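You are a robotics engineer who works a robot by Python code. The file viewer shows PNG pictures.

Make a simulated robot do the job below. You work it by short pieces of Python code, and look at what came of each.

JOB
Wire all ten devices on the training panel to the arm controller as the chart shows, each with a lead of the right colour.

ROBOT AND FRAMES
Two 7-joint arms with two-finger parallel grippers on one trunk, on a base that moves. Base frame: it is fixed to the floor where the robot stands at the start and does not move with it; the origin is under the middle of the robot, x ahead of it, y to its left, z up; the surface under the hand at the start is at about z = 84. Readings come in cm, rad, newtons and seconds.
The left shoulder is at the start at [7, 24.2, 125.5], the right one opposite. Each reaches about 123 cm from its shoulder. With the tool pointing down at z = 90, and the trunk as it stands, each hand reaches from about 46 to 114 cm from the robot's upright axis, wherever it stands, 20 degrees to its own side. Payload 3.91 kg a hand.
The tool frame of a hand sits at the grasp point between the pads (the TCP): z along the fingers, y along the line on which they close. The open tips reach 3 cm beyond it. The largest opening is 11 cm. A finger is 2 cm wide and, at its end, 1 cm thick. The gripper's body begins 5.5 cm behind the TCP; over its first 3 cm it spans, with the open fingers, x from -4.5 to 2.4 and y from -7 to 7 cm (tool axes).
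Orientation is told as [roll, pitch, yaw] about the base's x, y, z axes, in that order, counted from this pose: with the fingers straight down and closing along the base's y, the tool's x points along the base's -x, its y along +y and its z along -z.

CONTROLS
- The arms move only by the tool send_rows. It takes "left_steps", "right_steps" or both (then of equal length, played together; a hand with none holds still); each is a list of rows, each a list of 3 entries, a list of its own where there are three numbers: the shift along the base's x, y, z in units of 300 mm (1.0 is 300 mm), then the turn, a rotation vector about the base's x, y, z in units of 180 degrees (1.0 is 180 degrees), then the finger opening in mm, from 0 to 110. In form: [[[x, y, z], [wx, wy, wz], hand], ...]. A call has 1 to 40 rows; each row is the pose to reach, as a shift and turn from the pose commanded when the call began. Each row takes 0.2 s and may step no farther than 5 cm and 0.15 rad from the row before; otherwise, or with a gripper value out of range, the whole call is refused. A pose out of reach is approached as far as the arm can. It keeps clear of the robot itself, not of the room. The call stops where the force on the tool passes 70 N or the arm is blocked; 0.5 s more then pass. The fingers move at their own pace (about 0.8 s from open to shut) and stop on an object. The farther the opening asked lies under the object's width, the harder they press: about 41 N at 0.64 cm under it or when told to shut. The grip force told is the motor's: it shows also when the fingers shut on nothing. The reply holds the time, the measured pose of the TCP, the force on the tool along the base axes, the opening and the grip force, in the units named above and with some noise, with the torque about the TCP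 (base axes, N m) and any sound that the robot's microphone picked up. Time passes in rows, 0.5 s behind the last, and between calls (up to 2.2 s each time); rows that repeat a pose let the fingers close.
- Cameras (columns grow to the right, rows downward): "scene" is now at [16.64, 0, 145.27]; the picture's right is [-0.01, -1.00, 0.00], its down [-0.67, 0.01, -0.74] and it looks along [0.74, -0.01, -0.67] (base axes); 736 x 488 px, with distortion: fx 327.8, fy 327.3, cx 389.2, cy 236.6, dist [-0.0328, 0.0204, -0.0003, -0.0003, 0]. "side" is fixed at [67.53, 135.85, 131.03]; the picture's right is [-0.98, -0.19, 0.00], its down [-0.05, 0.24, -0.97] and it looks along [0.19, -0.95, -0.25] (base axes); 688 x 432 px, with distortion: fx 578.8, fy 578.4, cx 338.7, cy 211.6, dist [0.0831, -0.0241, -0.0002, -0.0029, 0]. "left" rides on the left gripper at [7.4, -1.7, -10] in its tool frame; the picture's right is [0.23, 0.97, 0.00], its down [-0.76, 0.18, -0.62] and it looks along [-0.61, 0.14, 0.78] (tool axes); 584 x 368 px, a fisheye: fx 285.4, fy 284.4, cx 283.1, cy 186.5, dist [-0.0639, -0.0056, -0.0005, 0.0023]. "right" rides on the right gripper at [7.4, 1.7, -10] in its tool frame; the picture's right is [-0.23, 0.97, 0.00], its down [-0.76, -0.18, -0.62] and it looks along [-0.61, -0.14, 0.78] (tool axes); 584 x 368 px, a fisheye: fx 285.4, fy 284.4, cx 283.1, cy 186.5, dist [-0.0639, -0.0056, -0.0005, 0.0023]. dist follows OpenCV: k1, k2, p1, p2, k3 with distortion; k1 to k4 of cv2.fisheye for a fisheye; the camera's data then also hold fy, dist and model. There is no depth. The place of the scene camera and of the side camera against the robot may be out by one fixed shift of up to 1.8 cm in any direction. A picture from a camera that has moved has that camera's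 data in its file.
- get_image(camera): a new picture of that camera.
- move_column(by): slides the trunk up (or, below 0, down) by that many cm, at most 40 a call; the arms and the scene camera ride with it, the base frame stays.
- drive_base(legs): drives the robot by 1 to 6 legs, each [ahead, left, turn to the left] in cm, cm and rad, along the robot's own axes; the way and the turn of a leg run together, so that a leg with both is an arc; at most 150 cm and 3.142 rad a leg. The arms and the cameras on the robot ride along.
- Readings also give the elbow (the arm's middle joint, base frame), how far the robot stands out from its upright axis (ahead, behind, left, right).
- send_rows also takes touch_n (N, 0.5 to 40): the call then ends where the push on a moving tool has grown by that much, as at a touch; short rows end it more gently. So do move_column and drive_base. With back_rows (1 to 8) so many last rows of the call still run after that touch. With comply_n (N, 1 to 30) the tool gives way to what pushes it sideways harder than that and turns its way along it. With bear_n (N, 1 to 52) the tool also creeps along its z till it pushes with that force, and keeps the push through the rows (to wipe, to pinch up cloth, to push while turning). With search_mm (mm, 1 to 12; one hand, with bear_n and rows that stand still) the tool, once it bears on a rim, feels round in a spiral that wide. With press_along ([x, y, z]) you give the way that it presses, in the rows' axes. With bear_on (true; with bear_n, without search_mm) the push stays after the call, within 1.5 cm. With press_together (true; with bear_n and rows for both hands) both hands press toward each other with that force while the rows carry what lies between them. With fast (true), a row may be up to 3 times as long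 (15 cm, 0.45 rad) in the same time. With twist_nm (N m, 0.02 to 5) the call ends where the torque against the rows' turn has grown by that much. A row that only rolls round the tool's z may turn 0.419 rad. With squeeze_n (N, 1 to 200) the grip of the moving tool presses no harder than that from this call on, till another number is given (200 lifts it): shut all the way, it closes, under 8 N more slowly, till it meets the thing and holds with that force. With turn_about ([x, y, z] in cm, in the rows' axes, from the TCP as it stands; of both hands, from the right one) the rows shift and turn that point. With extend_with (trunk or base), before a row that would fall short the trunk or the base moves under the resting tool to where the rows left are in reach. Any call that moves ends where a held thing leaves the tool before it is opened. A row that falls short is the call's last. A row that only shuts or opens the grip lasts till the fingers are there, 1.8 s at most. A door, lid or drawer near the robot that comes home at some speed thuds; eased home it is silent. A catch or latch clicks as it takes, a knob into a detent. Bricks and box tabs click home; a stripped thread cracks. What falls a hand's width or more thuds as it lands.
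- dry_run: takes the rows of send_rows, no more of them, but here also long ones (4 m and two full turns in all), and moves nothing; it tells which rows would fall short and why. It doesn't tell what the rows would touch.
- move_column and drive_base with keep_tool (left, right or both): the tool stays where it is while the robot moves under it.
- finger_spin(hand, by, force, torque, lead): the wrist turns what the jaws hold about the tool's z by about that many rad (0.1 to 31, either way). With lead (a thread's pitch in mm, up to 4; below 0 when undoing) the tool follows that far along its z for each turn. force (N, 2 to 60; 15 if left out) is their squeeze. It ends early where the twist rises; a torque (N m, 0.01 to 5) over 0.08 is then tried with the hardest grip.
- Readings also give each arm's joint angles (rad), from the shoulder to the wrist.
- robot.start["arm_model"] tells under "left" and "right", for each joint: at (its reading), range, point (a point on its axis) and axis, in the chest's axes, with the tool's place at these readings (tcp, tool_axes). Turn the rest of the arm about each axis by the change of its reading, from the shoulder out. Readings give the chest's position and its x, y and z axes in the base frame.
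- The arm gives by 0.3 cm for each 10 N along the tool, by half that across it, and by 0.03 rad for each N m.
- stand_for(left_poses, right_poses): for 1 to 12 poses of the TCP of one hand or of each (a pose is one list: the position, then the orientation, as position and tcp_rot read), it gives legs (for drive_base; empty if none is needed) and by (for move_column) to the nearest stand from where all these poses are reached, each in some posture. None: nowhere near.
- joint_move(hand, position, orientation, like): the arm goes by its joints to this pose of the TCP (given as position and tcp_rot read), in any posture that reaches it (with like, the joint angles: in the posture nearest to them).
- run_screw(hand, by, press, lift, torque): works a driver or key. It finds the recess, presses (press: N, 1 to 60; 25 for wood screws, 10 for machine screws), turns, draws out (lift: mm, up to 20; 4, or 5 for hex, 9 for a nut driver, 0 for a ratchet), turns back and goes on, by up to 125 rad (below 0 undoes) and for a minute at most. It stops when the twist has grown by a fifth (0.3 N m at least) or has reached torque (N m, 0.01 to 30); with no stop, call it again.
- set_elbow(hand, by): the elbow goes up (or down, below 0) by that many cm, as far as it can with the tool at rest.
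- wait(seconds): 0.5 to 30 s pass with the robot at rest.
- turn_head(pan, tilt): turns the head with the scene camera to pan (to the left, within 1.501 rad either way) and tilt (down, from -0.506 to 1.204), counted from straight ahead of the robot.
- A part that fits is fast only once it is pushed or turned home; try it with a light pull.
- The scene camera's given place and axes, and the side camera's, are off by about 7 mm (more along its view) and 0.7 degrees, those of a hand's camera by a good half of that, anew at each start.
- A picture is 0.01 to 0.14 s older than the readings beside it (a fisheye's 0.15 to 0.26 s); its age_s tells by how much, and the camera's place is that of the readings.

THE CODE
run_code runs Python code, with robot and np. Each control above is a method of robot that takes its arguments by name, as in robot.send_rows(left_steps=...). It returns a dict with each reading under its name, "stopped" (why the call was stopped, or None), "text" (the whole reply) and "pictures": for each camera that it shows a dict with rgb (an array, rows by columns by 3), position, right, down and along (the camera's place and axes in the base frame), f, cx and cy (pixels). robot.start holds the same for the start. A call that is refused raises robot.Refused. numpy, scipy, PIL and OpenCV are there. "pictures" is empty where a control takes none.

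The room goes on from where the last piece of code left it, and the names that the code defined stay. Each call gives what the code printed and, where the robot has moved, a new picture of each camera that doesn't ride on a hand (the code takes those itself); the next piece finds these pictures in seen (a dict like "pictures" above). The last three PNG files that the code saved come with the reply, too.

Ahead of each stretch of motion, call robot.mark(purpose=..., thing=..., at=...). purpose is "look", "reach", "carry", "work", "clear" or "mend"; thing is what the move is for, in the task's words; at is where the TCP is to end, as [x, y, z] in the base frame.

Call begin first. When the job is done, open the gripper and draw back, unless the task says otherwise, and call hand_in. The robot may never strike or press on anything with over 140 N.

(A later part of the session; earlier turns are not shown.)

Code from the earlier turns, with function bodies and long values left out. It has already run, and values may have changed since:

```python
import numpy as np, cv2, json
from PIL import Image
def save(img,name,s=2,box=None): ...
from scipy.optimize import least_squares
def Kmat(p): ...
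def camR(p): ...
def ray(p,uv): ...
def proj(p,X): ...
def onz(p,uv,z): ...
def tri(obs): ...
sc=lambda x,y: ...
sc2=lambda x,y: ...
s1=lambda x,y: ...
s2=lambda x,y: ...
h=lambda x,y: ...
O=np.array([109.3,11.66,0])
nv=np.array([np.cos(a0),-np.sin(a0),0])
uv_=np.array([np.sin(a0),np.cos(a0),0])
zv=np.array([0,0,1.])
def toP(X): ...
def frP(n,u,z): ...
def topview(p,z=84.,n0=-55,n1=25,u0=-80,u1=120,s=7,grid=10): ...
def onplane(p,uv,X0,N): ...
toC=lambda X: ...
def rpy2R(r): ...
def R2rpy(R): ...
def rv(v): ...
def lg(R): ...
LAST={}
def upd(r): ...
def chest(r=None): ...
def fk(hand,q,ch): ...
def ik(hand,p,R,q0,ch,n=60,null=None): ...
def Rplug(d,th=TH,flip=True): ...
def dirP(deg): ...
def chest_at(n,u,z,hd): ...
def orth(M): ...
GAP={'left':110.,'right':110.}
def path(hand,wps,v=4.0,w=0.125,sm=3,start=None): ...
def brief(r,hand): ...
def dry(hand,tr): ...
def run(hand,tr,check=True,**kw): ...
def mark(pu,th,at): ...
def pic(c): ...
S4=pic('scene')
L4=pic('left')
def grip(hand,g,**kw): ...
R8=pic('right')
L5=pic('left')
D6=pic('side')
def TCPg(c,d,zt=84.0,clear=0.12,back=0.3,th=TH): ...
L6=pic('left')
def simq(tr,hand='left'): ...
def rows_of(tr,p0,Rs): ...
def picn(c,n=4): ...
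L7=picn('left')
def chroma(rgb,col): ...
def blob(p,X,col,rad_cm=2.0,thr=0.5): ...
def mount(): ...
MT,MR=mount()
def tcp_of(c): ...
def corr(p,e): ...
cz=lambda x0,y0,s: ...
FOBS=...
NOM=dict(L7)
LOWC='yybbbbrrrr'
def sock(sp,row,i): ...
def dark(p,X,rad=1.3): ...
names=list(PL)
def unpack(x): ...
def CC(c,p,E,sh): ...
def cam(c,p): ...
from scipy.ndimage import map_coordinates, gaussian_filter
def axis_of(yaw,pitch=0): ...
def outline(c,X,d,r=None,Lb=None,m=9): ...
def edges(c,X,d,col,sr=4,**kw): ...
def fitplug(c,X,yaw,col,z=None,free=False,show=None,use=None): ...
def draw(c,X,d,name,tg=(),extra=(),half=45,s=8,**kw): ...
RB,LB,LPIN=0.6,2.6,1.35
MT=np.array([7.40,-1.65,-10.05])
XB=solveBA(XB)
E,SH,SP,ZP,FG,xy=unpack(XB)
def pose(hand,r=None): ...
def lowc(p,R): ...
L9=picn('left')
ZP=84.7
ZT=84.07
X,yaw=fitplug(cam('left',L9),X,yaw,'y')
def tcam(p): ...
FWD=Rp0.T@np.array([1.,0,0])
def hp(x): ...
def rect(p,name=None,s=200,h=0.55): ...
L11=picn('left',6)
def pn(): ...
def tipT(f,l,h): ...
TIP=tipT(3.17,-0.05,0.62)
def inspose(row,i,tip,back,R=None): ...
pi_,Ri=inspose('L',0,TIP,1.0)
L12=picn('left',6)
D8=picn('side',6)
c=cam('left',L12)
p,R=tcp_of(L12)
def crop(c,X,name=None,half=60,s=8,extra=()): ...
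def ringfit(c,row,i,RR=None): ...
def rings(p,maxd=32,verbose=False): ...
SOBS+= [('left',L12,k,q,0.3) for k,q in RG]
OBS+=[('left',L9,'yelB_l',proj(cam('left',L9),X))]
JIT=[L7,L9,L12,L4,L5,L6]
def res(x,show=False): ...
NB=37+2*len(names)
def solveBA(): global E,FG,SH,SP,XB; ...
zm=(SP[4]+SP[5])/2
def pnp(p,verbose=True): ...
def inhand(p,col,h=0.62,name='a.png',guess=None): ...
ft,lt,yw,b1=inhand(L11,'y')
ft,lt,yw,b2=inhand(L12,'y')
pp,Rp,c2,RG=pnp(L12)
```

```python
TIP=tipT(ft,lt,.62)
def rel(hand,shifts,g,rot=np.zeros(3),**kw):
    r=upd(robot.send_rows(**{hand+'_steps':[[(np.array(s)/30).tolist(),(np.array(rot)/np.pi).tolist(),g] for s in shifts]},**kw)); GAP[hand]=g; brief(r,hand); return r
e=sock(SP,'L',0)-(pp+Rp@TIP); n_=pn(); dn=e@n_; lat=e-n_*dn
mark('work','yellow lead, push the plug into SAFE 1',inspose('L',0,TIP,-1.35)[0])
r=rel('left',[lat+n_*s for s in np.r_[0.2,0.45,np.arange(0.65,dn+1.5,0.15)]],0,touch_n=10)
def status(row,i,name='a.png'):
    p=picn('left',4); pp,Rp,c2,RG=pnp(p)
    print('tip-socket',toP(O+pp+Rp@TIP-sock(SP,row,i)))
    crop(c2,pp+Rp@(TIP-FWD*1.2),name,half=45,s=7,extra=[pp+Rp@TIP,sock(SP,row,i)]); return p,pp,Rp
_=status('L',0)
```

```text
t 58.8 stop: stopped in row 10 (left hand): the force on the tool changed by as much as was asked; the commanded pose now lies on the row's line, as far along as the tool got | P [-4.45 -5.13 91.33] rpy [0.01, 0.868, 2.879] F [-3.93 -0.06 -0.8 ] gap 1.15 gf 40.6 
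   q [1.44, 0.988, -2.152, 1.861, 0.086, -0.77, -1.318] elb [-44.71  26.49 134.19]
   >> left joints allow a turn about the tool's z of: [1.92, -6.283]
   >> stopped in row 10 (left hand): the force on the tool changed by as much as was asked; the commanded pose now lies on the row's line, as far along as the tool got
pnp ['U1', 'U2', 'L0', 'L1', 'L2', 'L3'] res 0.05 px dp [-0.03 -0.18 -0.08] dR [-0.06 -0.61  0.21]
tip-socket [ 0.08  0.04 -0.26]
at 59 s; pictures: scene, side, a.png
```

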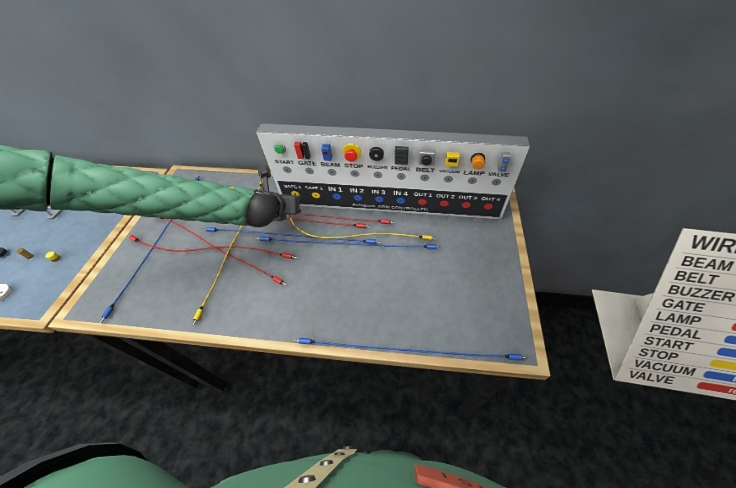

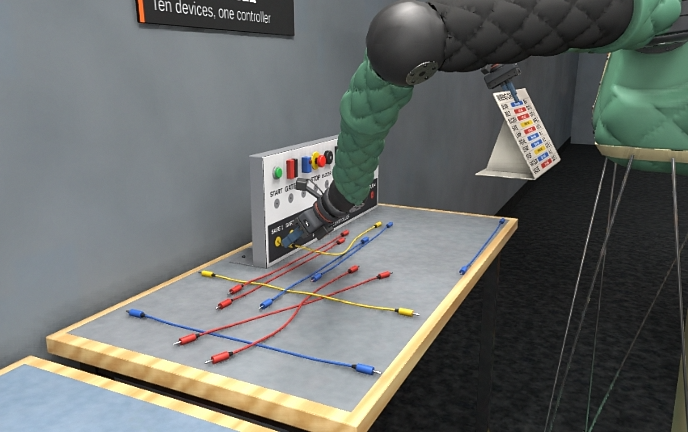

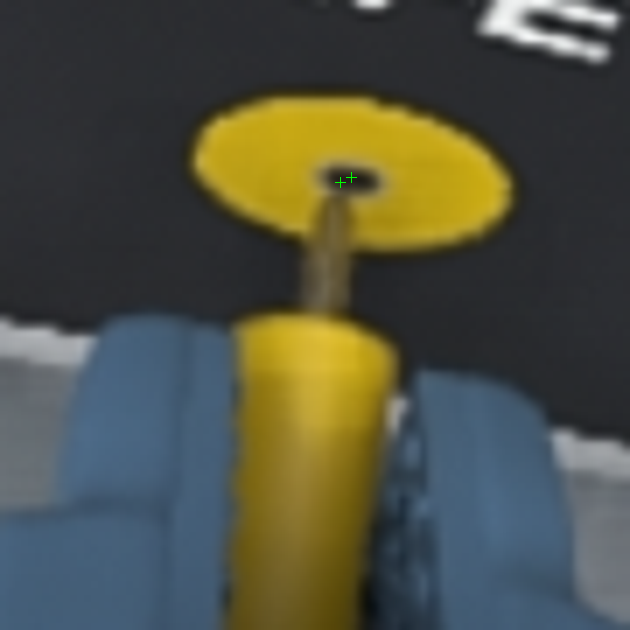

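```python
un=np.cross(zv,n_)
r=rel('left',[-n_*0.2,-n_*0.2+zv*0.3-un*0.06],0)
_=status('L',0,'a.png')
r=rel('left',[np.zeros(3)]*2,0,bear_n=16,search_mm=4,press_along=n_.tolist())
_=status('L',0,'b.png')
```

```text
t 60.3 stop: None | P [-4.56 -5.41 91.75] rpy [0.01, 0.87, 2.877] F [ 0.39  0.11 -0.7 ] gap 1.15 gf 40.9 
   q [1.445, 0.991, -2.152, 1.869, 0.089, -0.777, -1.323] elb [-44.45  26.32 134.68]
   >> left joints allow a turn about the tool's z of: [1.92, -6.283]
pnp ['U1', 'U2', 'L0', 'L1', 'L2', 'L3'] res 0.04 px dp [ 0.08  0.04 -0.29] dR [ 0.47  0.82 -1.13]
tip-socket [-0.   -0.02 -0.04]
t 64.1 stop: stopped in row 2 (left hand): it sank and bears again, or is held from two sides; the commanded pose is now the measured one | P [-3.13 -5.38 91.83] rpy [-0.013, 0.826, 2.87] F [-2.01  0.89 -0.6 ] gap 1.15 gf 41.5 
   q [1.477, 0.963, -2.169, 1.836, 0.185, -0.763, -1.377] elb [-42.81  25.74 135.38]
   >> left joints allow a turn about the tool's z of: [1.92, -6.283]
   >> the left tool went since the first touch: [0.95, -0.3, 0.14]
   >> heard: snap
   >> stopped in row 2 (left hand): it sank and bears again, or is held from two sides; the commanded pose is now the measured one
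pnp ['U0', 'U1', 'U2', 'L1', 'L2'] res 0.05 px dp [ 0.04  0.   -0.05] dR [-0.07 -0.09 -0.08]
tip-socket [1.45 0.01 0.05]
at 64 s; pictures: scene, side, a.png, b.png
```

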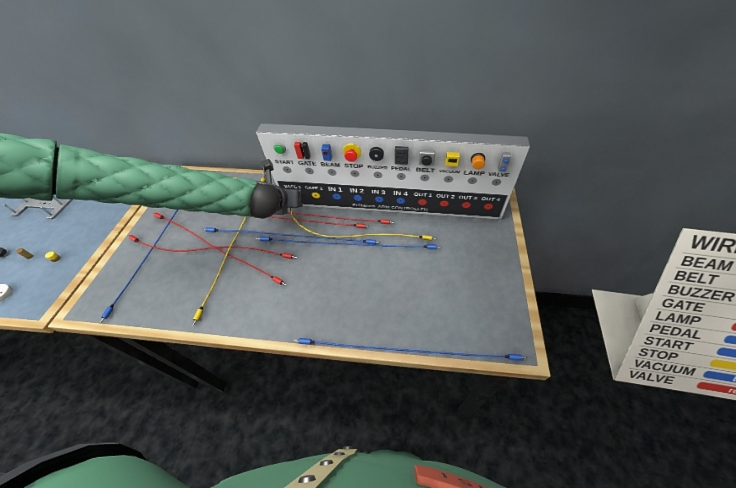

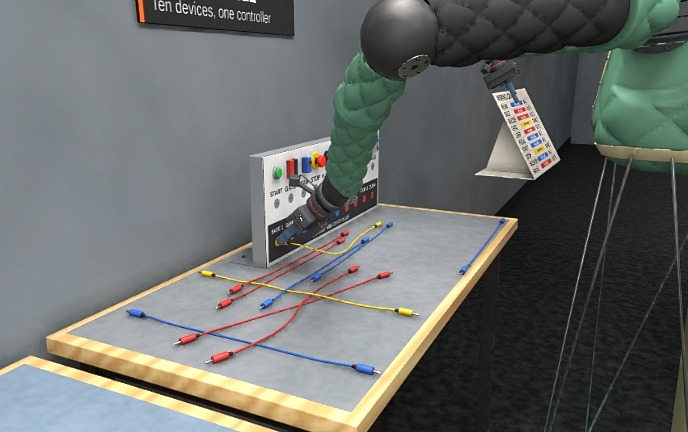

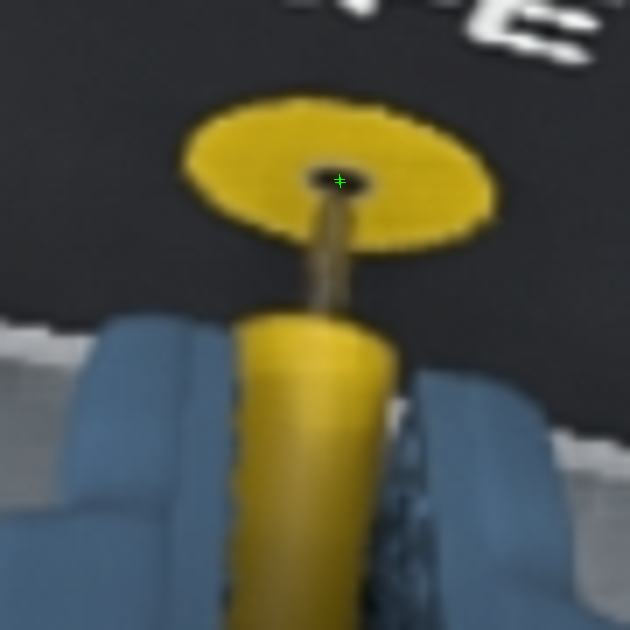

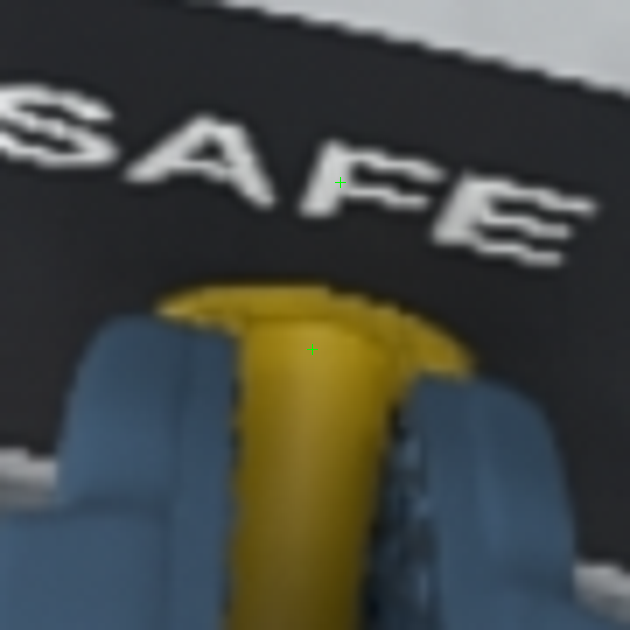

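```python
r=rel('left',[-n_*s for s in np.arange(0.05,0.41,0.05)],0,touch_n=4)
_=status('L',0,'a.png')
```

```text
t 65.5 stop: stopped in row 5 (left hand): the force on the tool changed by as much as was asked; the commanded pose now lies on the row's line, as far along as the tool got | P [-3.13 -5.37 91.82] rpy [-0.014, 0.83, 2.868] F [ 0.77 -0.51  0.4 ] gap 1.15 gf 40.3 
   q [1.475, 0.963, -2.168, 1.834, 0.182, -0.761, -1.377] elb [-42.84  25.41 135.59]
   >> left joints allow a turn about the tool's z of: [1.92, -6.283]
   >> stopped in row 5 (left hand): the force on the tool changed by as much as was asked; the commanded pose now lies on the row's line, as far along as the tool got
pnp ['U0', 'U1', 'U2', 'L1', 'L2'] res 0.05 px dp [ 0.04  0.01 -0.04] dR [-0.32 -0.17 -0.05]
tip-socket [1.45 0.   0.05]
at 66 s; pictures: scene, side, a.png
```

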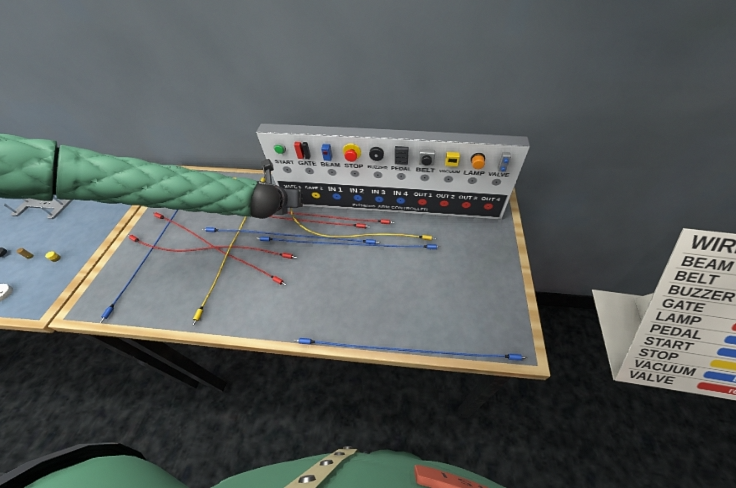

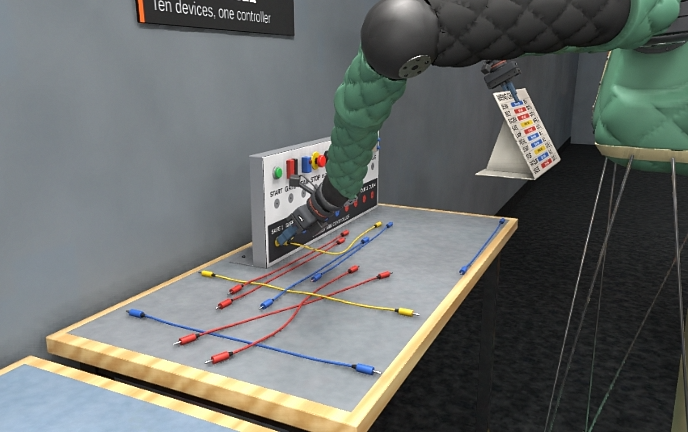

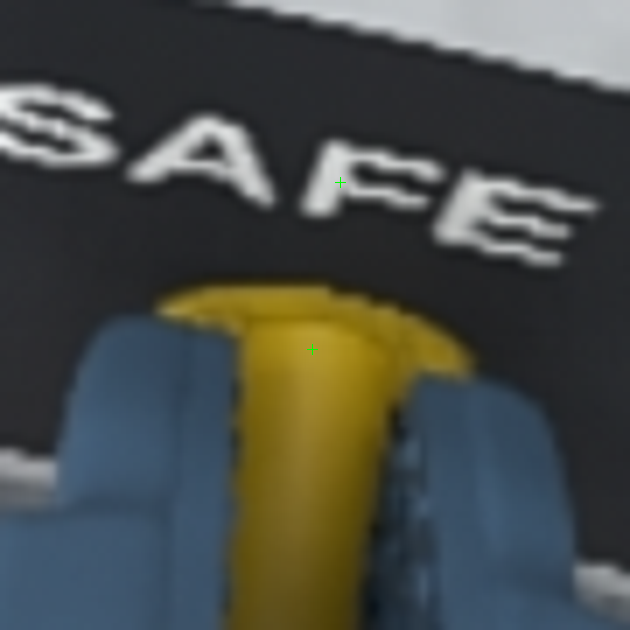

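```python
def look(name='t.png',u0=-75,u1=47,n0=-47,n1=16,s=10):
    global SN
    SN=cam('scene',picn('scene',3)); Image.fromarray(topview(SN,z=ZP,u0=u0,u1=u1,n0=n0,n1=n1,s=s)).save(name)
look()
X2,y2=fitplug(SN,frP(-9,-44.5,ZP),np.radians(-90),'y')
def fkc(q):
    p,R,pts,_=fk('left',q,chest()); return p+FKo,FKR@R,pts+FKo
def calfk():
    global FKo,FKR
    p,R,_,_=fk('left',LAST['left_joint angles'],chest()); p1,R1=pose('left',LAST); FKo=p1-p; FKR=R1@R.T
def ikc(p,R,q0,null=None):
    q,e=ik('left',p-FKo,FKR.T@R,q0,chest(),null=null)
    if null is not None: q,e=ik('left',p-FKo,FKR.T@R,q,chest())
    return q,e
calfk()
def swivel(p,R,q,ze):
    q=q.copy()
    for it in range(80):
        pp,RR,pts,axs=fk('left',q,chest()); J=np.r_[np.cross(axs,pp-pts).T/30,axs.T]; nvv=np.linalg.svd(J)[2][-1]
        dz=(np.cross(axs[:3],pts[3]-pts[:3])[:,2]@nvv[:3]); err=ze-pts[3][2]
        if abs(err)<.3: break
        q,e=ikc(p,R,q+nvv*np.clip(err/dz,-.1,.1))
    return q
g,Rg=TCPg(X2,axis_of(y2),ZT,0.08,0.4)
p,R=pose('left'); back=p-R[:,2]*5-n_*2
qa,e=ikc(back,R,np.array(LAST['left_joint angles'])); print(qa,e)
for ze in(125,130,135):
    qb,e=ikc(g+zv*9-n_*2,Rg,np.array([1.2,.6,-1.8,1.7,-1.3,.45,-.9])); qb=swivel(g+zv*9-n_*2,Rg,qb,ze); print(ze,qb,e)
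    mids=[fkc(qa+(qb-qa)*s) for s in np.linspace(0,1,9)[1:]]
    if ze==130:
        for m in mids: print('  ',toP(m[0]),'tz',toP(O+m[1][:,2]),'wrist',toP(m[2][5]))
    tr=path('left',[(back,R,30)]+[(m[0],m[1],24) for m in mids]+[(g+zv*6,Rg,24),(g,Rg,24)])
    print(len(tr),dry('left',tr))
```

```text
plug [ -9.19 -45.81  84.7 ] yaw -92.3 r 0.601 L 2.61 n 31 med 0.10
[ 1.52  1.05 -2.19  1.99  0.18 -0.84 -1.4 ] 3.0104504051179503e-05
125 [ 1.23  0.65 -1.72  1.73 -1.22  0.56 -0.93] 4.8253392389291924e-05
22 every row is in reach
130 [ 1.36  0.62 -1.9   1.73 -1.03  0.45 -1.03] 4.8253392389291924e-05
   [ -5.95 -11.68  96.48] tz [ 0.78 -0.19 -0.6 ] wrist [-20.77  -8.09 107.8 ]
   [ -4.49 -17.98  97.7 ] tz [ 0.75 -0.38 -0.54] wrist [-18.85 -10.67 107.76]
   [ -4.23 -24.03  98.59] tz [ 0.67 -0.56 -0.49] wrist [-17.07 -13.43 107.73]
   [ -4.94 -29.56  99.02] tz [ 0.55 -0.7  -0.46] wrist [-15.45 -16.35 107.73]
   [ -6.32 -34.37  98.93] tz [ 0.4  -0.79 -0.47] wrist [-13.99 -19.41 107.76]
   [ -8.02 -38.34  98.31] tz [ 0.24 -0.83 -0.5 ] wrist [-12.7  -22.59 107.82]
   [ -9.71 -41.46  97.23] tz [ 0.09 -0.82 -0.56] wrist [-11.58 -25.87 107.92]
   [-11.11 -43.76  95.84] tz [-0.03 -0.77 -0.64] wrist [-10.64 -29.23 108.06]
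22 every row is in reach
135 [ 1.48  0.58 -2.08  1.73 -0.77  0.36 -1.22] 4.8253392389291924e-05
21 every row is in reach
at 66 s; pictures: scene, side, t.png
```

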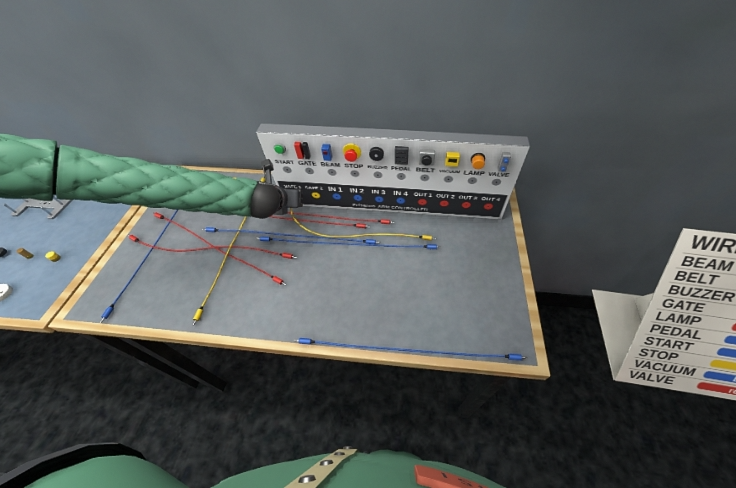

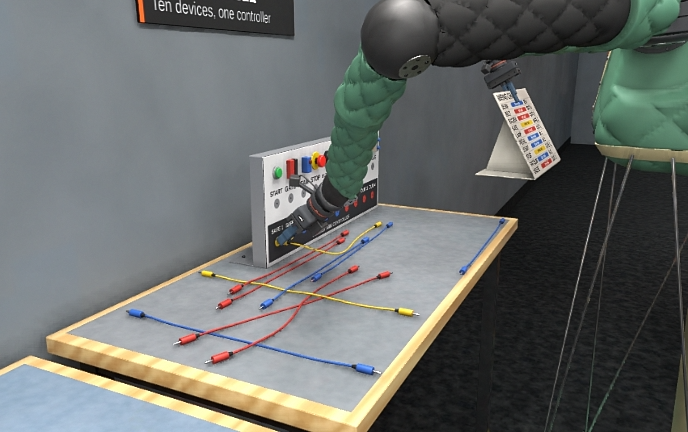

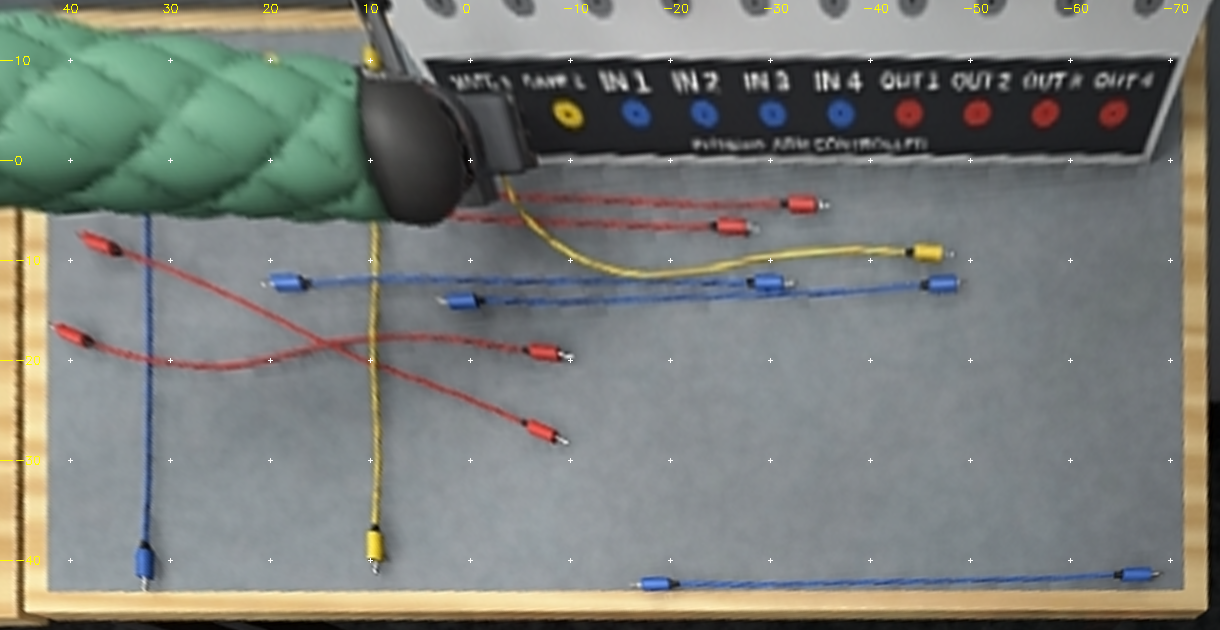

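```python
def boxpts(a,b,n=(3,5,3)): return np.array(np.meshgrid(*[np.linspace(a[i],b[i],n[i]) for i in range(3)])).reshape(3,-1).T
BODY=np.r_[boxpts((-4.5,-6.3,-10.3),(2.4,6.3,-5.5),(4,9,4)),boxpts((6.4,-3.5,-12.6),(9.8,-0.1,-9.2)),[[7,-1.5,-14],[5,-1,-14.5]],
  np.array([[3.9*np.cos(a),3.9*np.sin(a),z] for a in np.linspace(0,6.28,12) for z in(-11,-13,-15)])]
sph=np.random.default_rng(0).normal(size=(120,3)); BODY=np.r_[BODY,sph/np.linalg.norm(sph,axis=1)[:,None]*5.2+[0,0,-19]]
DONE=[('L',0)]
def dbox(Q,a,b): return np.linalg.norm(np.maximum(np.maximum(np.array(a)-Q,Q-np.array(b)),0),axis=1)
def clearance(tr,verbose=True):
    best={}
    for j,(p,R,gp) in enumerate(tr):
        h_=max(gp/20,0.6); F=np.r_[boxpts((-1,h_,-5.5),(1,h_+1.2,3),(2,2,6)),boxpts((-1,-h_-1.2,-5.5),(1,-h_,3),(2,2,6))]
        for nm,pts in(('body',BODY),('fing',F)):
            Q=toP(p+pts@R.T)
            d={'panel':dbox(Q,(0,-67.5,80),(4.5,0,110.9)).min(),'dev':dbox(Q,(-3.2,-65,103.2),(0,-3,109.3)).min(),'table':(Q[:,2]-ZT).min(),'wall':(19-Q[:,0]).min()}
            if DONE: d['plugs']=min(dbox(Q,toP(sock(SP,*k))+[-3.8,-.6,-.6],toP(sock(SP,*k))+[0,.6,.6]).min() for k in DONE)
            for k,v in d.items():
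                if v<best.get(nm+'-'+k,(99,))[0]: best[nm+'-'+k]=(round(float(v),1),j)
    if verbose: print('clear',{k:v for k,v in best.items() if v[0]<4})
    return best
def jpath(pa,Ra,qa,pb,Rb,qb,bulge,g0,g1,m=8):
    out=[]
    for s in np.linspace(0,1,m+1)[1:]:
        R=fkc(qa+(qb-qa)*s)[1] if s<1 else Rb
        wa,wb=pa-Ra[:,2]*19,pb-Rb[:,2]*19
        out.append((wa+(wb-wa)*s+R[:,2]*19+bulge*np.sin(np.pi*s),R,g0+(g1-g0)*s))
    return out
qb,e=ikc(g+zv*9-n_*2,Rg,np.array([1.2,.6,-1.8,1.7,-1.3,.45,-.9])); qb=swivel(g+zv*9-n_*2,Rg,qb,130)
wps=[(p,R,28),(back,R,28,2.0)]+jpath(back,R,qa,g+zv*9-n_*2,Rg,qb,-n_*6,28,22)+[(g+zv*6-n_*.5,Rg,22,2)]
tr=path('left',wps,sm=2.5); print(len(tr),dry('left',tr)); _=clearance(tr); simq(tr)
_=clearance([(g,Rg,22)])
```

```text
23 every row is in reach
clear {'body-panel': (2.9, 22), 'body-dev': (0.0, 0), 'fing-panel': (0.2, 0), 'fing-plugs': (0.0, 0)}
0 [ 1.47  0.95 -2.17  1.81  0.2  -0.74 -1.38] 0.0 [-42.59  24.61 135.21]
3 [ 1.49  1.   -2.18  1.89  0.19 -0.79 -1.39] 0.0 [-44.6   26.24 136.12]
6 [ 1.48  1.02 -2.15  1.99  0.06 -0.74 -1.37] 0.0 [-45.81  27.07 136.  ]
9 [ 1.42  0.97 -2.08  2.02 -0.18 -0.53 -1.34] 0.0 [-43.77  25.35 134.03]
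12 [ 1.4   0.89 -2.04  1.99 -0.32 -0.29 -1.37] 0.0 [-40.34  22.3  132.74]
15 [ 1.45  0.75 -2.08  1.9  -0.38 -0.01 -1.44] 0.0 [-35.02  17.02 133.8 ]
18 [ 1.53  0.57 -2.17  1.75 -0.43  0.25 -1.48] 0.0 [-29.31   9.37 136.86]
21 [ 1.5   0.51 -2.17  1.63 -0.45  0.35 -1.52] 0.0 [-27.87   6.33 135.02]
22 [ 1.49  0.51 -2.17  1.63 -0.45  0.35 -1.52] 0.0 [-27.86   6.29 134.87]
clear {'body-panel': (2.4, 0), 'body-dev': (1.6, 0), 'body-table': (2.9, 0), 'fing-table': (0.1, 0)}
at 66 s; pictures: scene, side
```

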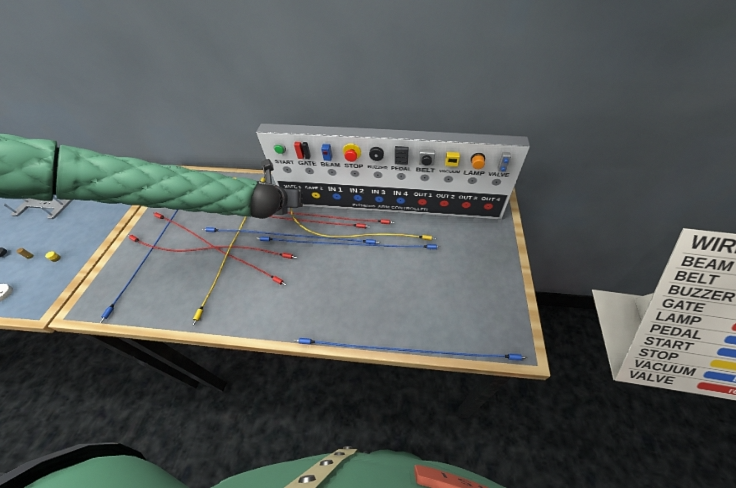

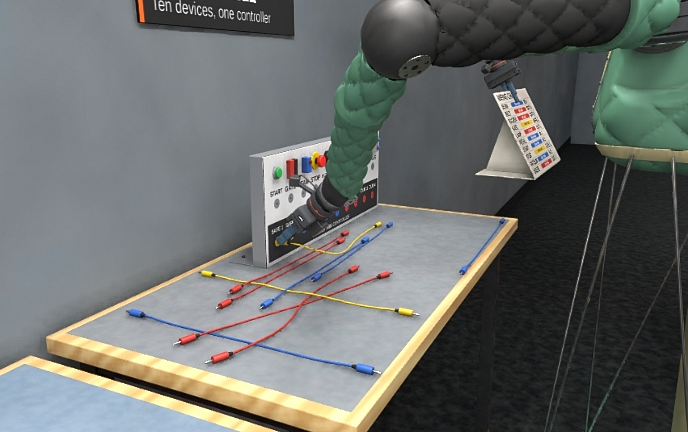

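```python
save(L5['rgb'],'a.png',5,(40,60,340,140))
D9=cam('side',picn('side',6))
p,R=pose('left')
im,o=crop(D9,p+R@MT,None,half=35,s=12,extra=[p+R@MT,p+R@(MT-MR[:,2]*2.3),p+R@(MT-MR[:,1]*1.15),p+R@(MT+MR[:,1]*1.15)])
Image.fromarray(im).save('b.png')
c5=cam('left',L5); c6=cam('left',L6)
print('STOP',[toP(tri([(cam('side',D6),s1(460,255)),(cam('scene',S4),h(703,311)),(c5,h(429,187))])[0])])
print('LAMP',[toP(tri([(cam('side',D6),s1(703,177)),(cam('scene',S4),h(958,324)),(c5,h(161,163))])[0])])
print('BELT',[toP(tri([(cam('side',D6),s1(617,206)),(cam('scene',S4),h(855,321)),(c5,h(250,165))])[0])])
```

```text
STOP [array([ -1.78, -24.63, 106.35])]
LAMP [array([ -1.95, -56.34, 106.65])]
BELT [array([ -2.03, -43.79, 106.41])]
at 66 s; pictures: a.png, b.png
```

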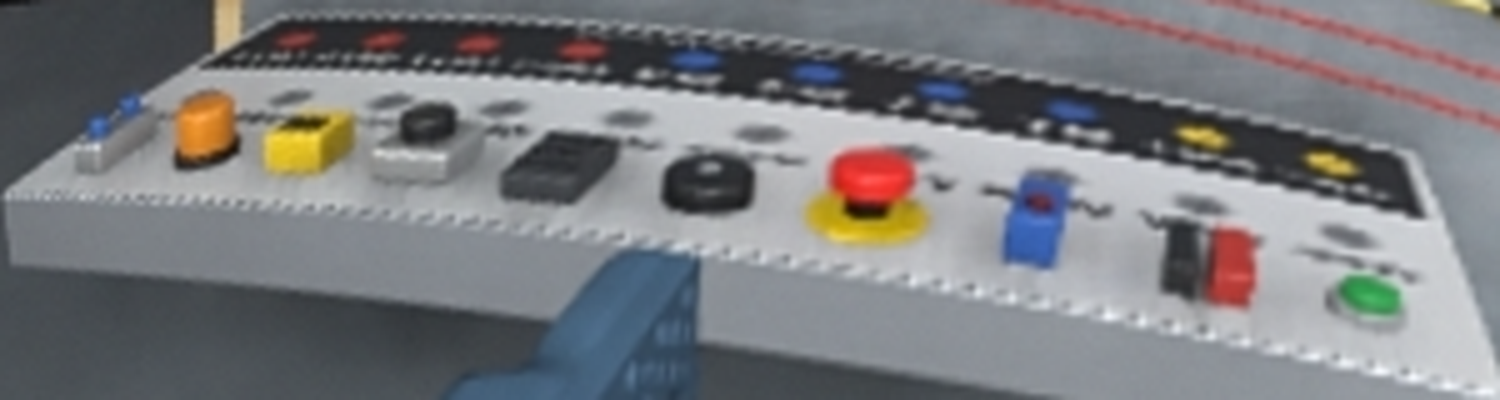

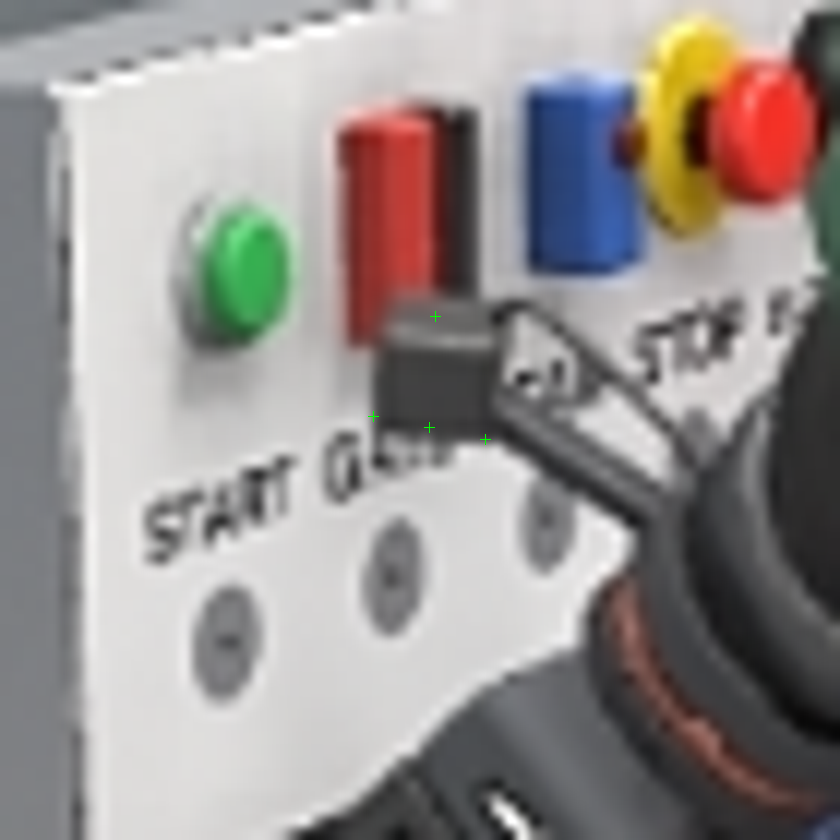

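```python
cb=MT+boxpts((-1.3,-1.3,-2.5),(1.3,1.3,0.1))@MR.T
BODY=np.r_[boxpts((-4.5,-6.3,-10.3),(2.4,6.3,-5.5),(4,9,4)),cb,[[7,-1.5,-13],[5,-1,-14.5]],
  np.array([[3.9*np.cos(a),3.9*np.sin(a),z] for a in np.linspace(0,6.28,12) for z in(-11,-13,-15)]),sph/np.linalg.norm(sph,axis=1)[:,None]*5.2+[0,0,-19]]
def clearance(tr,verbose=True,skip=0):
    best={}
    for j,(p,R,gp) in enumerate(tr):
        if j<skip: continue
        h_=max(gp/20,0.6); F=np.r_[boxpts((-1,h_,-5.5),(1,h_+1.2,3),(2,2,6)),boxpts((-1,-h_-1.2,-5.5),(1,-h_,3),(2,2,6))]
        for nm,pts in(('body',BODY),('fing',F)):
            Q=toP(p+pts@R.T)
            d={'panel':dbox(Q,(0,-67.5,80),(4.5,0,110.9)).min(),'dev':dbox(Q,(-2.3,-65,103.8),(0,-3,109.3)).min(),'table':(Q[:,2]-ZT).min(),'wall':(19-Q[:,0]).min()}
            if DONE: d['plugs']=min(dbox(Q,toP(sock(SP,*k))+[-3.8,-.6,-.6],toP(sock(SP,*k))+[0,.6,.6]).min() for k in DONE)
            for k,v in d.items():
                if v<best.get(nm+'-'+k,(99,))[0]: best[nm+'-'+k]=(round(float(v),1),j)
    if verbose: print('clear',{k:v for k,v in best.items() if v[0]<4})
    return best
mark('clear','yellow lead, first plug',back)
r=grip('left',28)
mark('reach','yellow lead for STOP and SAFE 1, second plug',g)
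tr=path('left',wps[1:],sm=2.5); _=clearance(tr,skip=3)
r=run('left',tr)
Lp=picn('left'); X2,y2=fitplug(cam('left',Lp),X2,y2,'y'); save(Lp['rgb'],'a.png',1.5)
```

```text
t 66.3 stop: None | P [-3.13 -5.38 91.8 ] rpy [-0.017, 0.827, 2.867] F [ 0.26 -0.55 -0.2 ] gap 2.85 gf 0.0 
   q [1.475, 0.962, -2.169, 1.834, 0.183, -0.761, -1.377] elb [-42.84  25.41 135.59]
   >> left joints allow a turn about the tool's z of: [1.92, -6.283]
clear {'body-panel': (2.9, 21), 'body-dev': (1.7, 21), 'fing-plugs': (3.1, 3)}
t 71.3 stop: None | P [ -9.61 -43.63  92.92] rpy [0.008, 0.876, 1.27] F [ 0.67 -0.54 -0.2 ] gap 2.19 gf 0.0 
   q [1.508, 0.524, -2.18, 1.662, -0.449, 0.325, -1.513] elb [-27.71   7.04 135.67]
   >> left joints allow a turn about the tool's z of: [1.92, -5.411]
plug [ -9.29 -45.74  84.7 ] yaw -92.4 r 0.385 L 2.63 n 30 med 0.27
at 71 s; pictures: scene, side, a.png
```

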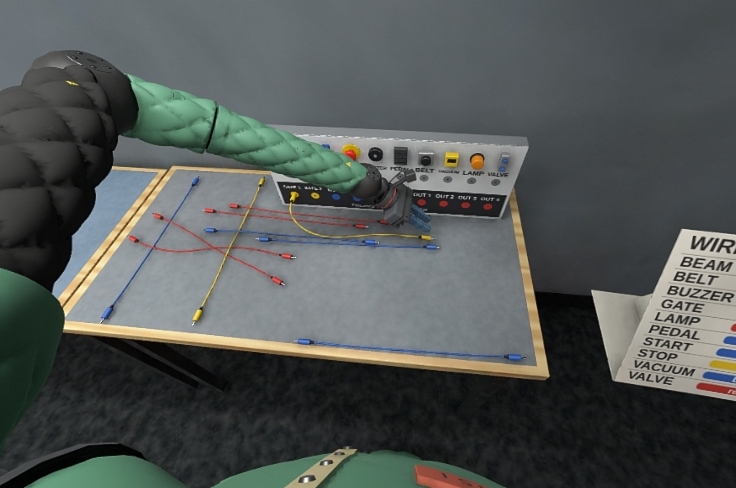

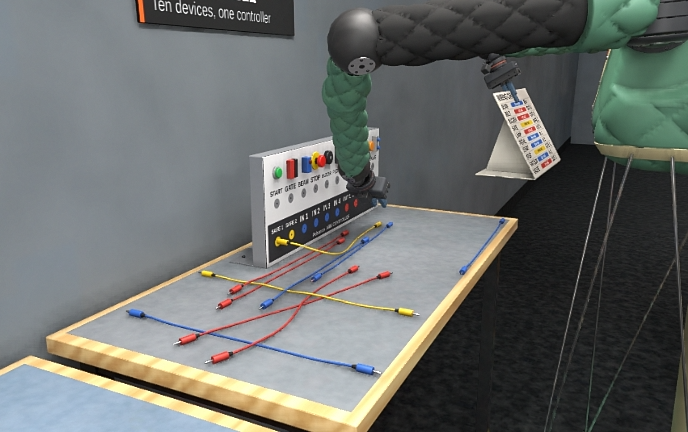

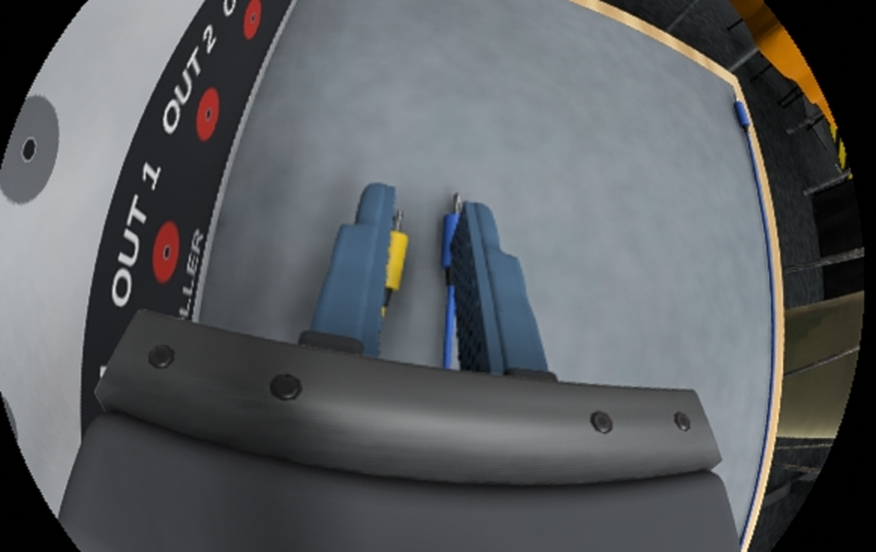

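```python
def fmask(p,gap):
    c=tcam(p); m=np.zeros(p['rgb'].shape[:2],np.uint8); h_=gap/2
    for s in(1,-1):
        for a,b in(((-1,s*h_,0),(1,s*(h_+1.1),3)),((-1.1,s*h_,-5.5),(1.1,s*(h_+1.7),0.3))):
            cv2.fillConvexPoly(m,cv2.convexHull(np.round(proj(c,boxpts(a,b,(2,2,2)))).astype(np.int32)),1)
    cv2.fillPoly(m,[np.array([(64,262),(93,205),(190,228),(300,246),(462,258),(482,308),(495,367),(38,367)])],1)
    return cv2.dilate(m,np.ones((3,3),np.uint8))
def fitplug(c,X,yaw,col,z=None,show=None,mask=None):
    z=ZP if z is None else z; x=np.r_[X[:2],yaw,RB,LB]
    for it,sr in enumerate((6,4,2.5,2)):
        f=lambda x:(np.r_[x[:2],z],axis_of(x[2]))
        a,b,out,tag=edges(c,*f(x),col,sr,r=x[3],Lb=x[4])
        ok=[i for i,o in enumerate(out) if o is not None and(mask is None or not(mask[int(round(o[1])),int(round(o[0]))] or mask[int(round(a[i][1])),int(round(a[i][0]))]))]
        tg=np.array([out[i] for i in ok]); n0=len(tag)
        def rs(y):
            P_=outline(c,*f(y),r=y[3],Lb=y[4])[0]
            if len(P_)!=n0: return np.full(len(ok)+2,9.)
            return np.r_[((proj(c,P_[ok])-tg)*b[ok]).sum(1),(y[3]-RB)/.005,(y[4]-LB)/.04]
        s=least_squares(rs,x,loss='soft_l1',f_scale=.4); x=s.x
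    X,d=f(x)
    if show: draw(c,X,d,show,tg,r=x[3],Lb=x[4],half=40,s=6)
    print('plug',toP(X),'yaw %.1f r %.3f L %.2f n %d med %.2f'%(np.degrees(x[2]),x[3],x[4],len(ok),np.median(abs(s.fun))))
    return X,x[2]
Lp=picn('left'); pp,Rp,c2,RG=pnp(Lp)
X2,y2=fitplug(c2,X2,y2,'y',show='a.png',mask=fmask(Lp,2.2))
Rn=picn('right')
Image.fromarray(np.hstack([R8['rgb'][:260,200:460],Rn['rgb'][:260,200:460]])).resize((1040,520)).save('b.png')
```

```text
pnp ['U6', 'L6', 'L7', 'L8'] res 0.05 px dp [-0.06 -0.05  0.07] dR [ 0.73 -0.31  0.03]
plug [ -9.12 -45.78  84.7 ] yaw -93.7 r 0.600 L 2.60 n 16 med 0.01
at 71 s; pictures: a.png, b.png
```

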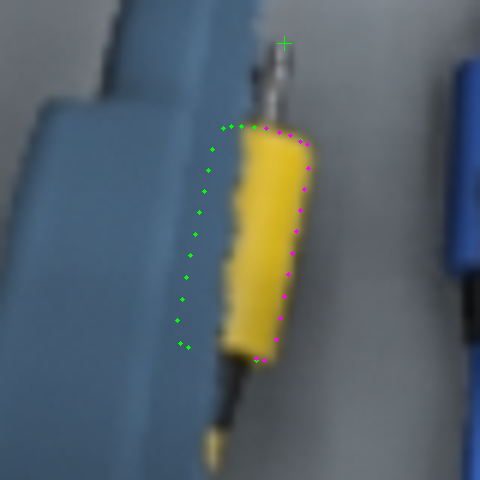

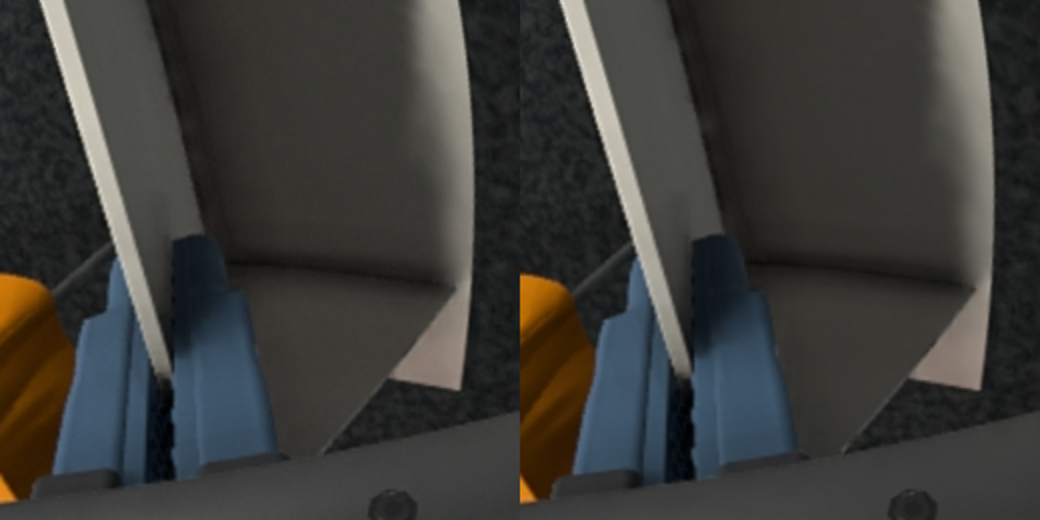

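```python
def run(hand,tr,check=True,start=None,**kw):
    if check:
        t=dry(hand,tr)
        if t!='every row is in reach': print('DRY:',t); return None
    p0,Rs=start or pose(hand)
    for i in range(0,len(tr),40):
        part=tr[i:i+40]
        r=upd(robot.send_rows(**{hand+'_steps':rows_of(part,p0,Rs)},**kw))
        GAP[hand]=part[-1][2]
        if r['stopped']: break
        p0,Rs=part[-1][0],part[-1][1]
    brief(r,hand); return r
def brief(r,hand):
    p,R=pose(hand,r)
    print('t',r['t'],'| P',toP(p),'F',toP(np.array(r[hand+'_ft_force'])+O).round(1),'gap',r[hand+'_finger_gap'],'gf',r[hand+'_gripper_force'],'q',np.round(r[hand+'_joint angles'],1),'elb',toP(r[hand+'_elbow']).round(0))
    known=('t:','left_','right_','trunk travel','robot x','stands out','chest ','head pan','left joints allow','right joints allow')
    for l in r['text'].split('\n'):
        if l.strip() and not l.startswith(known): print('   >>',l[:160])
def pick(X,yaw,col,st,gap=22,clear=0.05):
    global HH,HL
    g,Rg=TCPg(X,axis_of(yaw),ZT,clear,0.4)
    tr=path('left',[(g+zv*2.2,Rg,gap),(g,Rg,gap,1.2)],v=2.2,sm=2,start=st); clearance(tr)
    r=run('left',tr+[(g,Rg,gap),(g,Rg,0)],start=st)
    HL=picn('left'); p1,R1=tcp_of(HL); z=np.mean([lowc(p1,R1)[2],lowc(*pose('left',r))[2],ZT+clear])
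    HH=float(np.clip(ZP-z,.3,.66)); print('corner z',lowc(p1,R1)[2].round(2),lowc(*pose('left',r))[2].round(2),'h',round(HH,2))
    ft,lt,yw,im=inhand(HL,col,HH); global TIP; TIP=tipT(ft,lt,HH); return im
im=pick(X2,y2,'y',(pp,Rp),gap=21)
Image.fromarray(im).resize((312,600)).save('a.png')
```

```text
clear {'body-panel': (2.0, 5), 'body-dev': (1.3, 2), 'body-table': (2.8, 5), 'fing-table': (0.1, 5)}
t 73.2 | P [ -8.95 -43.86  86.94] F [ 0.   0.  -0.4] gap 1.1 gf 40.9 q [ 1.4  0.5 -2.1  1.5 -0.5  0.4 -1.6] elb [-28.   6. 130.]
corner z 84.14 84.24 h 0.53
front arc 1.87 width 1.18 l0 0.01 yaw 1.6 -> tip f 3.12 l 0.05
at 73 s; pictures: scene, side, a.png
```

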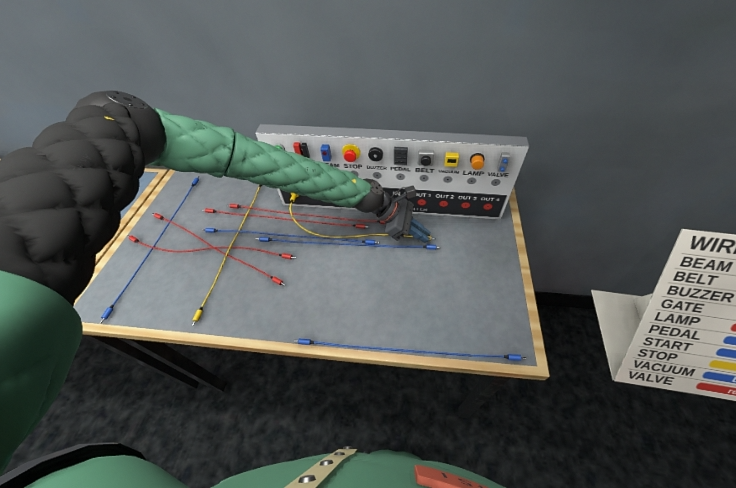

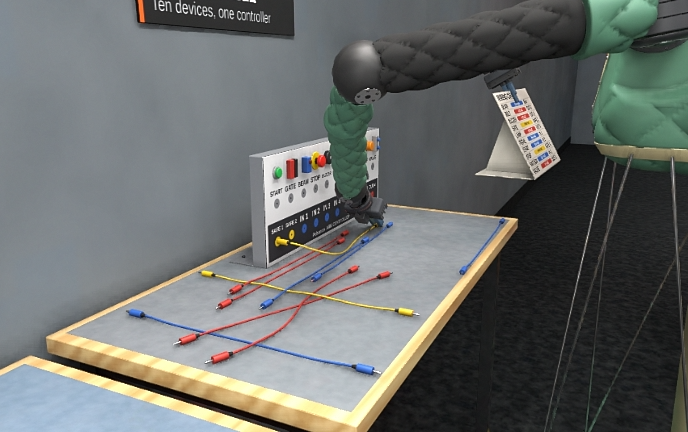

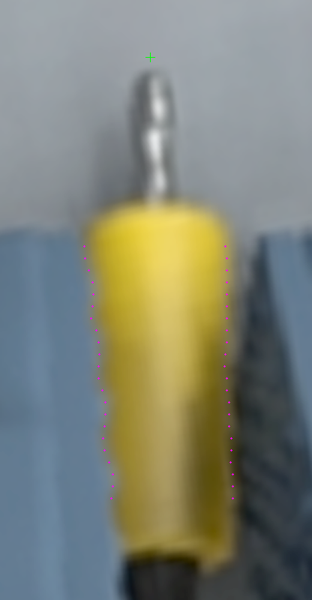

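```python
def natq(p,R,ze=None):
    a=np.degrees(np.arctan2(R[:,2]@uv_,R[:,2]@nv))
    if -112<a<-50: q0=[1.4,.6,-2.0,1.7,-.7,.4,-1.3]
    elif -50<=a<40: q0=[1.5,.7,-2.2,1.8,.3,-.8,-1.1]
    elif 40<=a<130: q0=[1.45,.7,-2.15,1.7,1.0,-1.6,-.4]
    else: q0=[1.3,.9,-2.05,1.75,1.7,-1.6,.5]
    q,e=ikc(p,R,np.array(q0),null=np.array(q0))
    if ze: q=swivel(p,R,q,ze)
    return q
def carry(row,i,via=(),lift=3.5,bulge=4,gap=0.9,go=True,ze=None,v=3.5):
    calfk(); p,R=pose('left'); pi_,Ri=inspose(row,i,TIP,gap)
    cur=(p+zv*lift,R); wps=[cur+(0,1.5)]; qa=ikc(*cur,np.array(LAST['left_joint angles']))[0]
    for pv,Rv in list(via)+[(pi_-n_*2.5,Ri)]:
        qb,e=ikc(pv,Rv,natq(pv,Rv,ze or max(130,pv[2]+42)))
        last=pv is not None and Rv is Ri
        wps+=jpath(*cur,qa,pv,Rv,qb,-n_*(bulge if last else 0),0,0); cur=(pv,Rv); qa=qb
    wps.append((pi_,Ri,0,1.0))
    tr=path('left',wps,sm=2.5,v=v); clearance(tr); print(len(tr),'qb',qb)
    if go: return run('left',tr)
    print(dry('left',tr)); return tr
mark('carry','yellow lead, second plug to STOP',inspose('U',3,TIP,-1.35)[0])
tr=carry('U',3,go=False); simq(tr)
```

```text
clear {'body-panel': (1.8, 0), 'body-dev': (0.9, 2), 'body-table': (3.2, 0), 'fing-panel': (2.5, 20), 'fing-dev': (3.3, 20), 'fing-table': (0.4, 0)}
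21 qb [ 1.67  0.7  -2.28  2.07  0.27 -1.1  -1.15]
every row is in reach
0 [ 1.38  0.49 -2.12  1.52 -0.47  0.4  -1.59] 0.0 [-27.98   4.94 129.73]
3 [ 1.44  0.51 -2.14  1.6  -0.46  0.33 -1.52] 0.0 [-28.01   6.21 132.64]
6 [ 1.5   0.56 -2.2   1.76 -0.37 -0.03 -1.36] 0.0 [-28.96   8.81 135.67]
9 [ 1.58  0.6  -2.27  1.89 -0.21 -0.39 -1.26] 0.0 [-29.63  10.37 138.92]
12 [ 1.63  0.63 -2.31  1.98 -0.01 -0.69 -1.19] 0.0 [-30.52  11.85 141.27]
15 [ 1.68  0.66 -2.32  2.03  0.2  -0.97 -1.14] 0.0 [-31.53  13.26 143.18]
18 [ 1.69  0.66 -2.32  2.01  0.3  -1.05 -1.13] 0.0 [-31.62  13.31 144.  ]
20 [ 1.7   0.65 -2.32  1.99  0.3  -1.03 -1.14] 0.0 [-31.46  13.08 144.05]
at 73 s; pictures: scene, side
```

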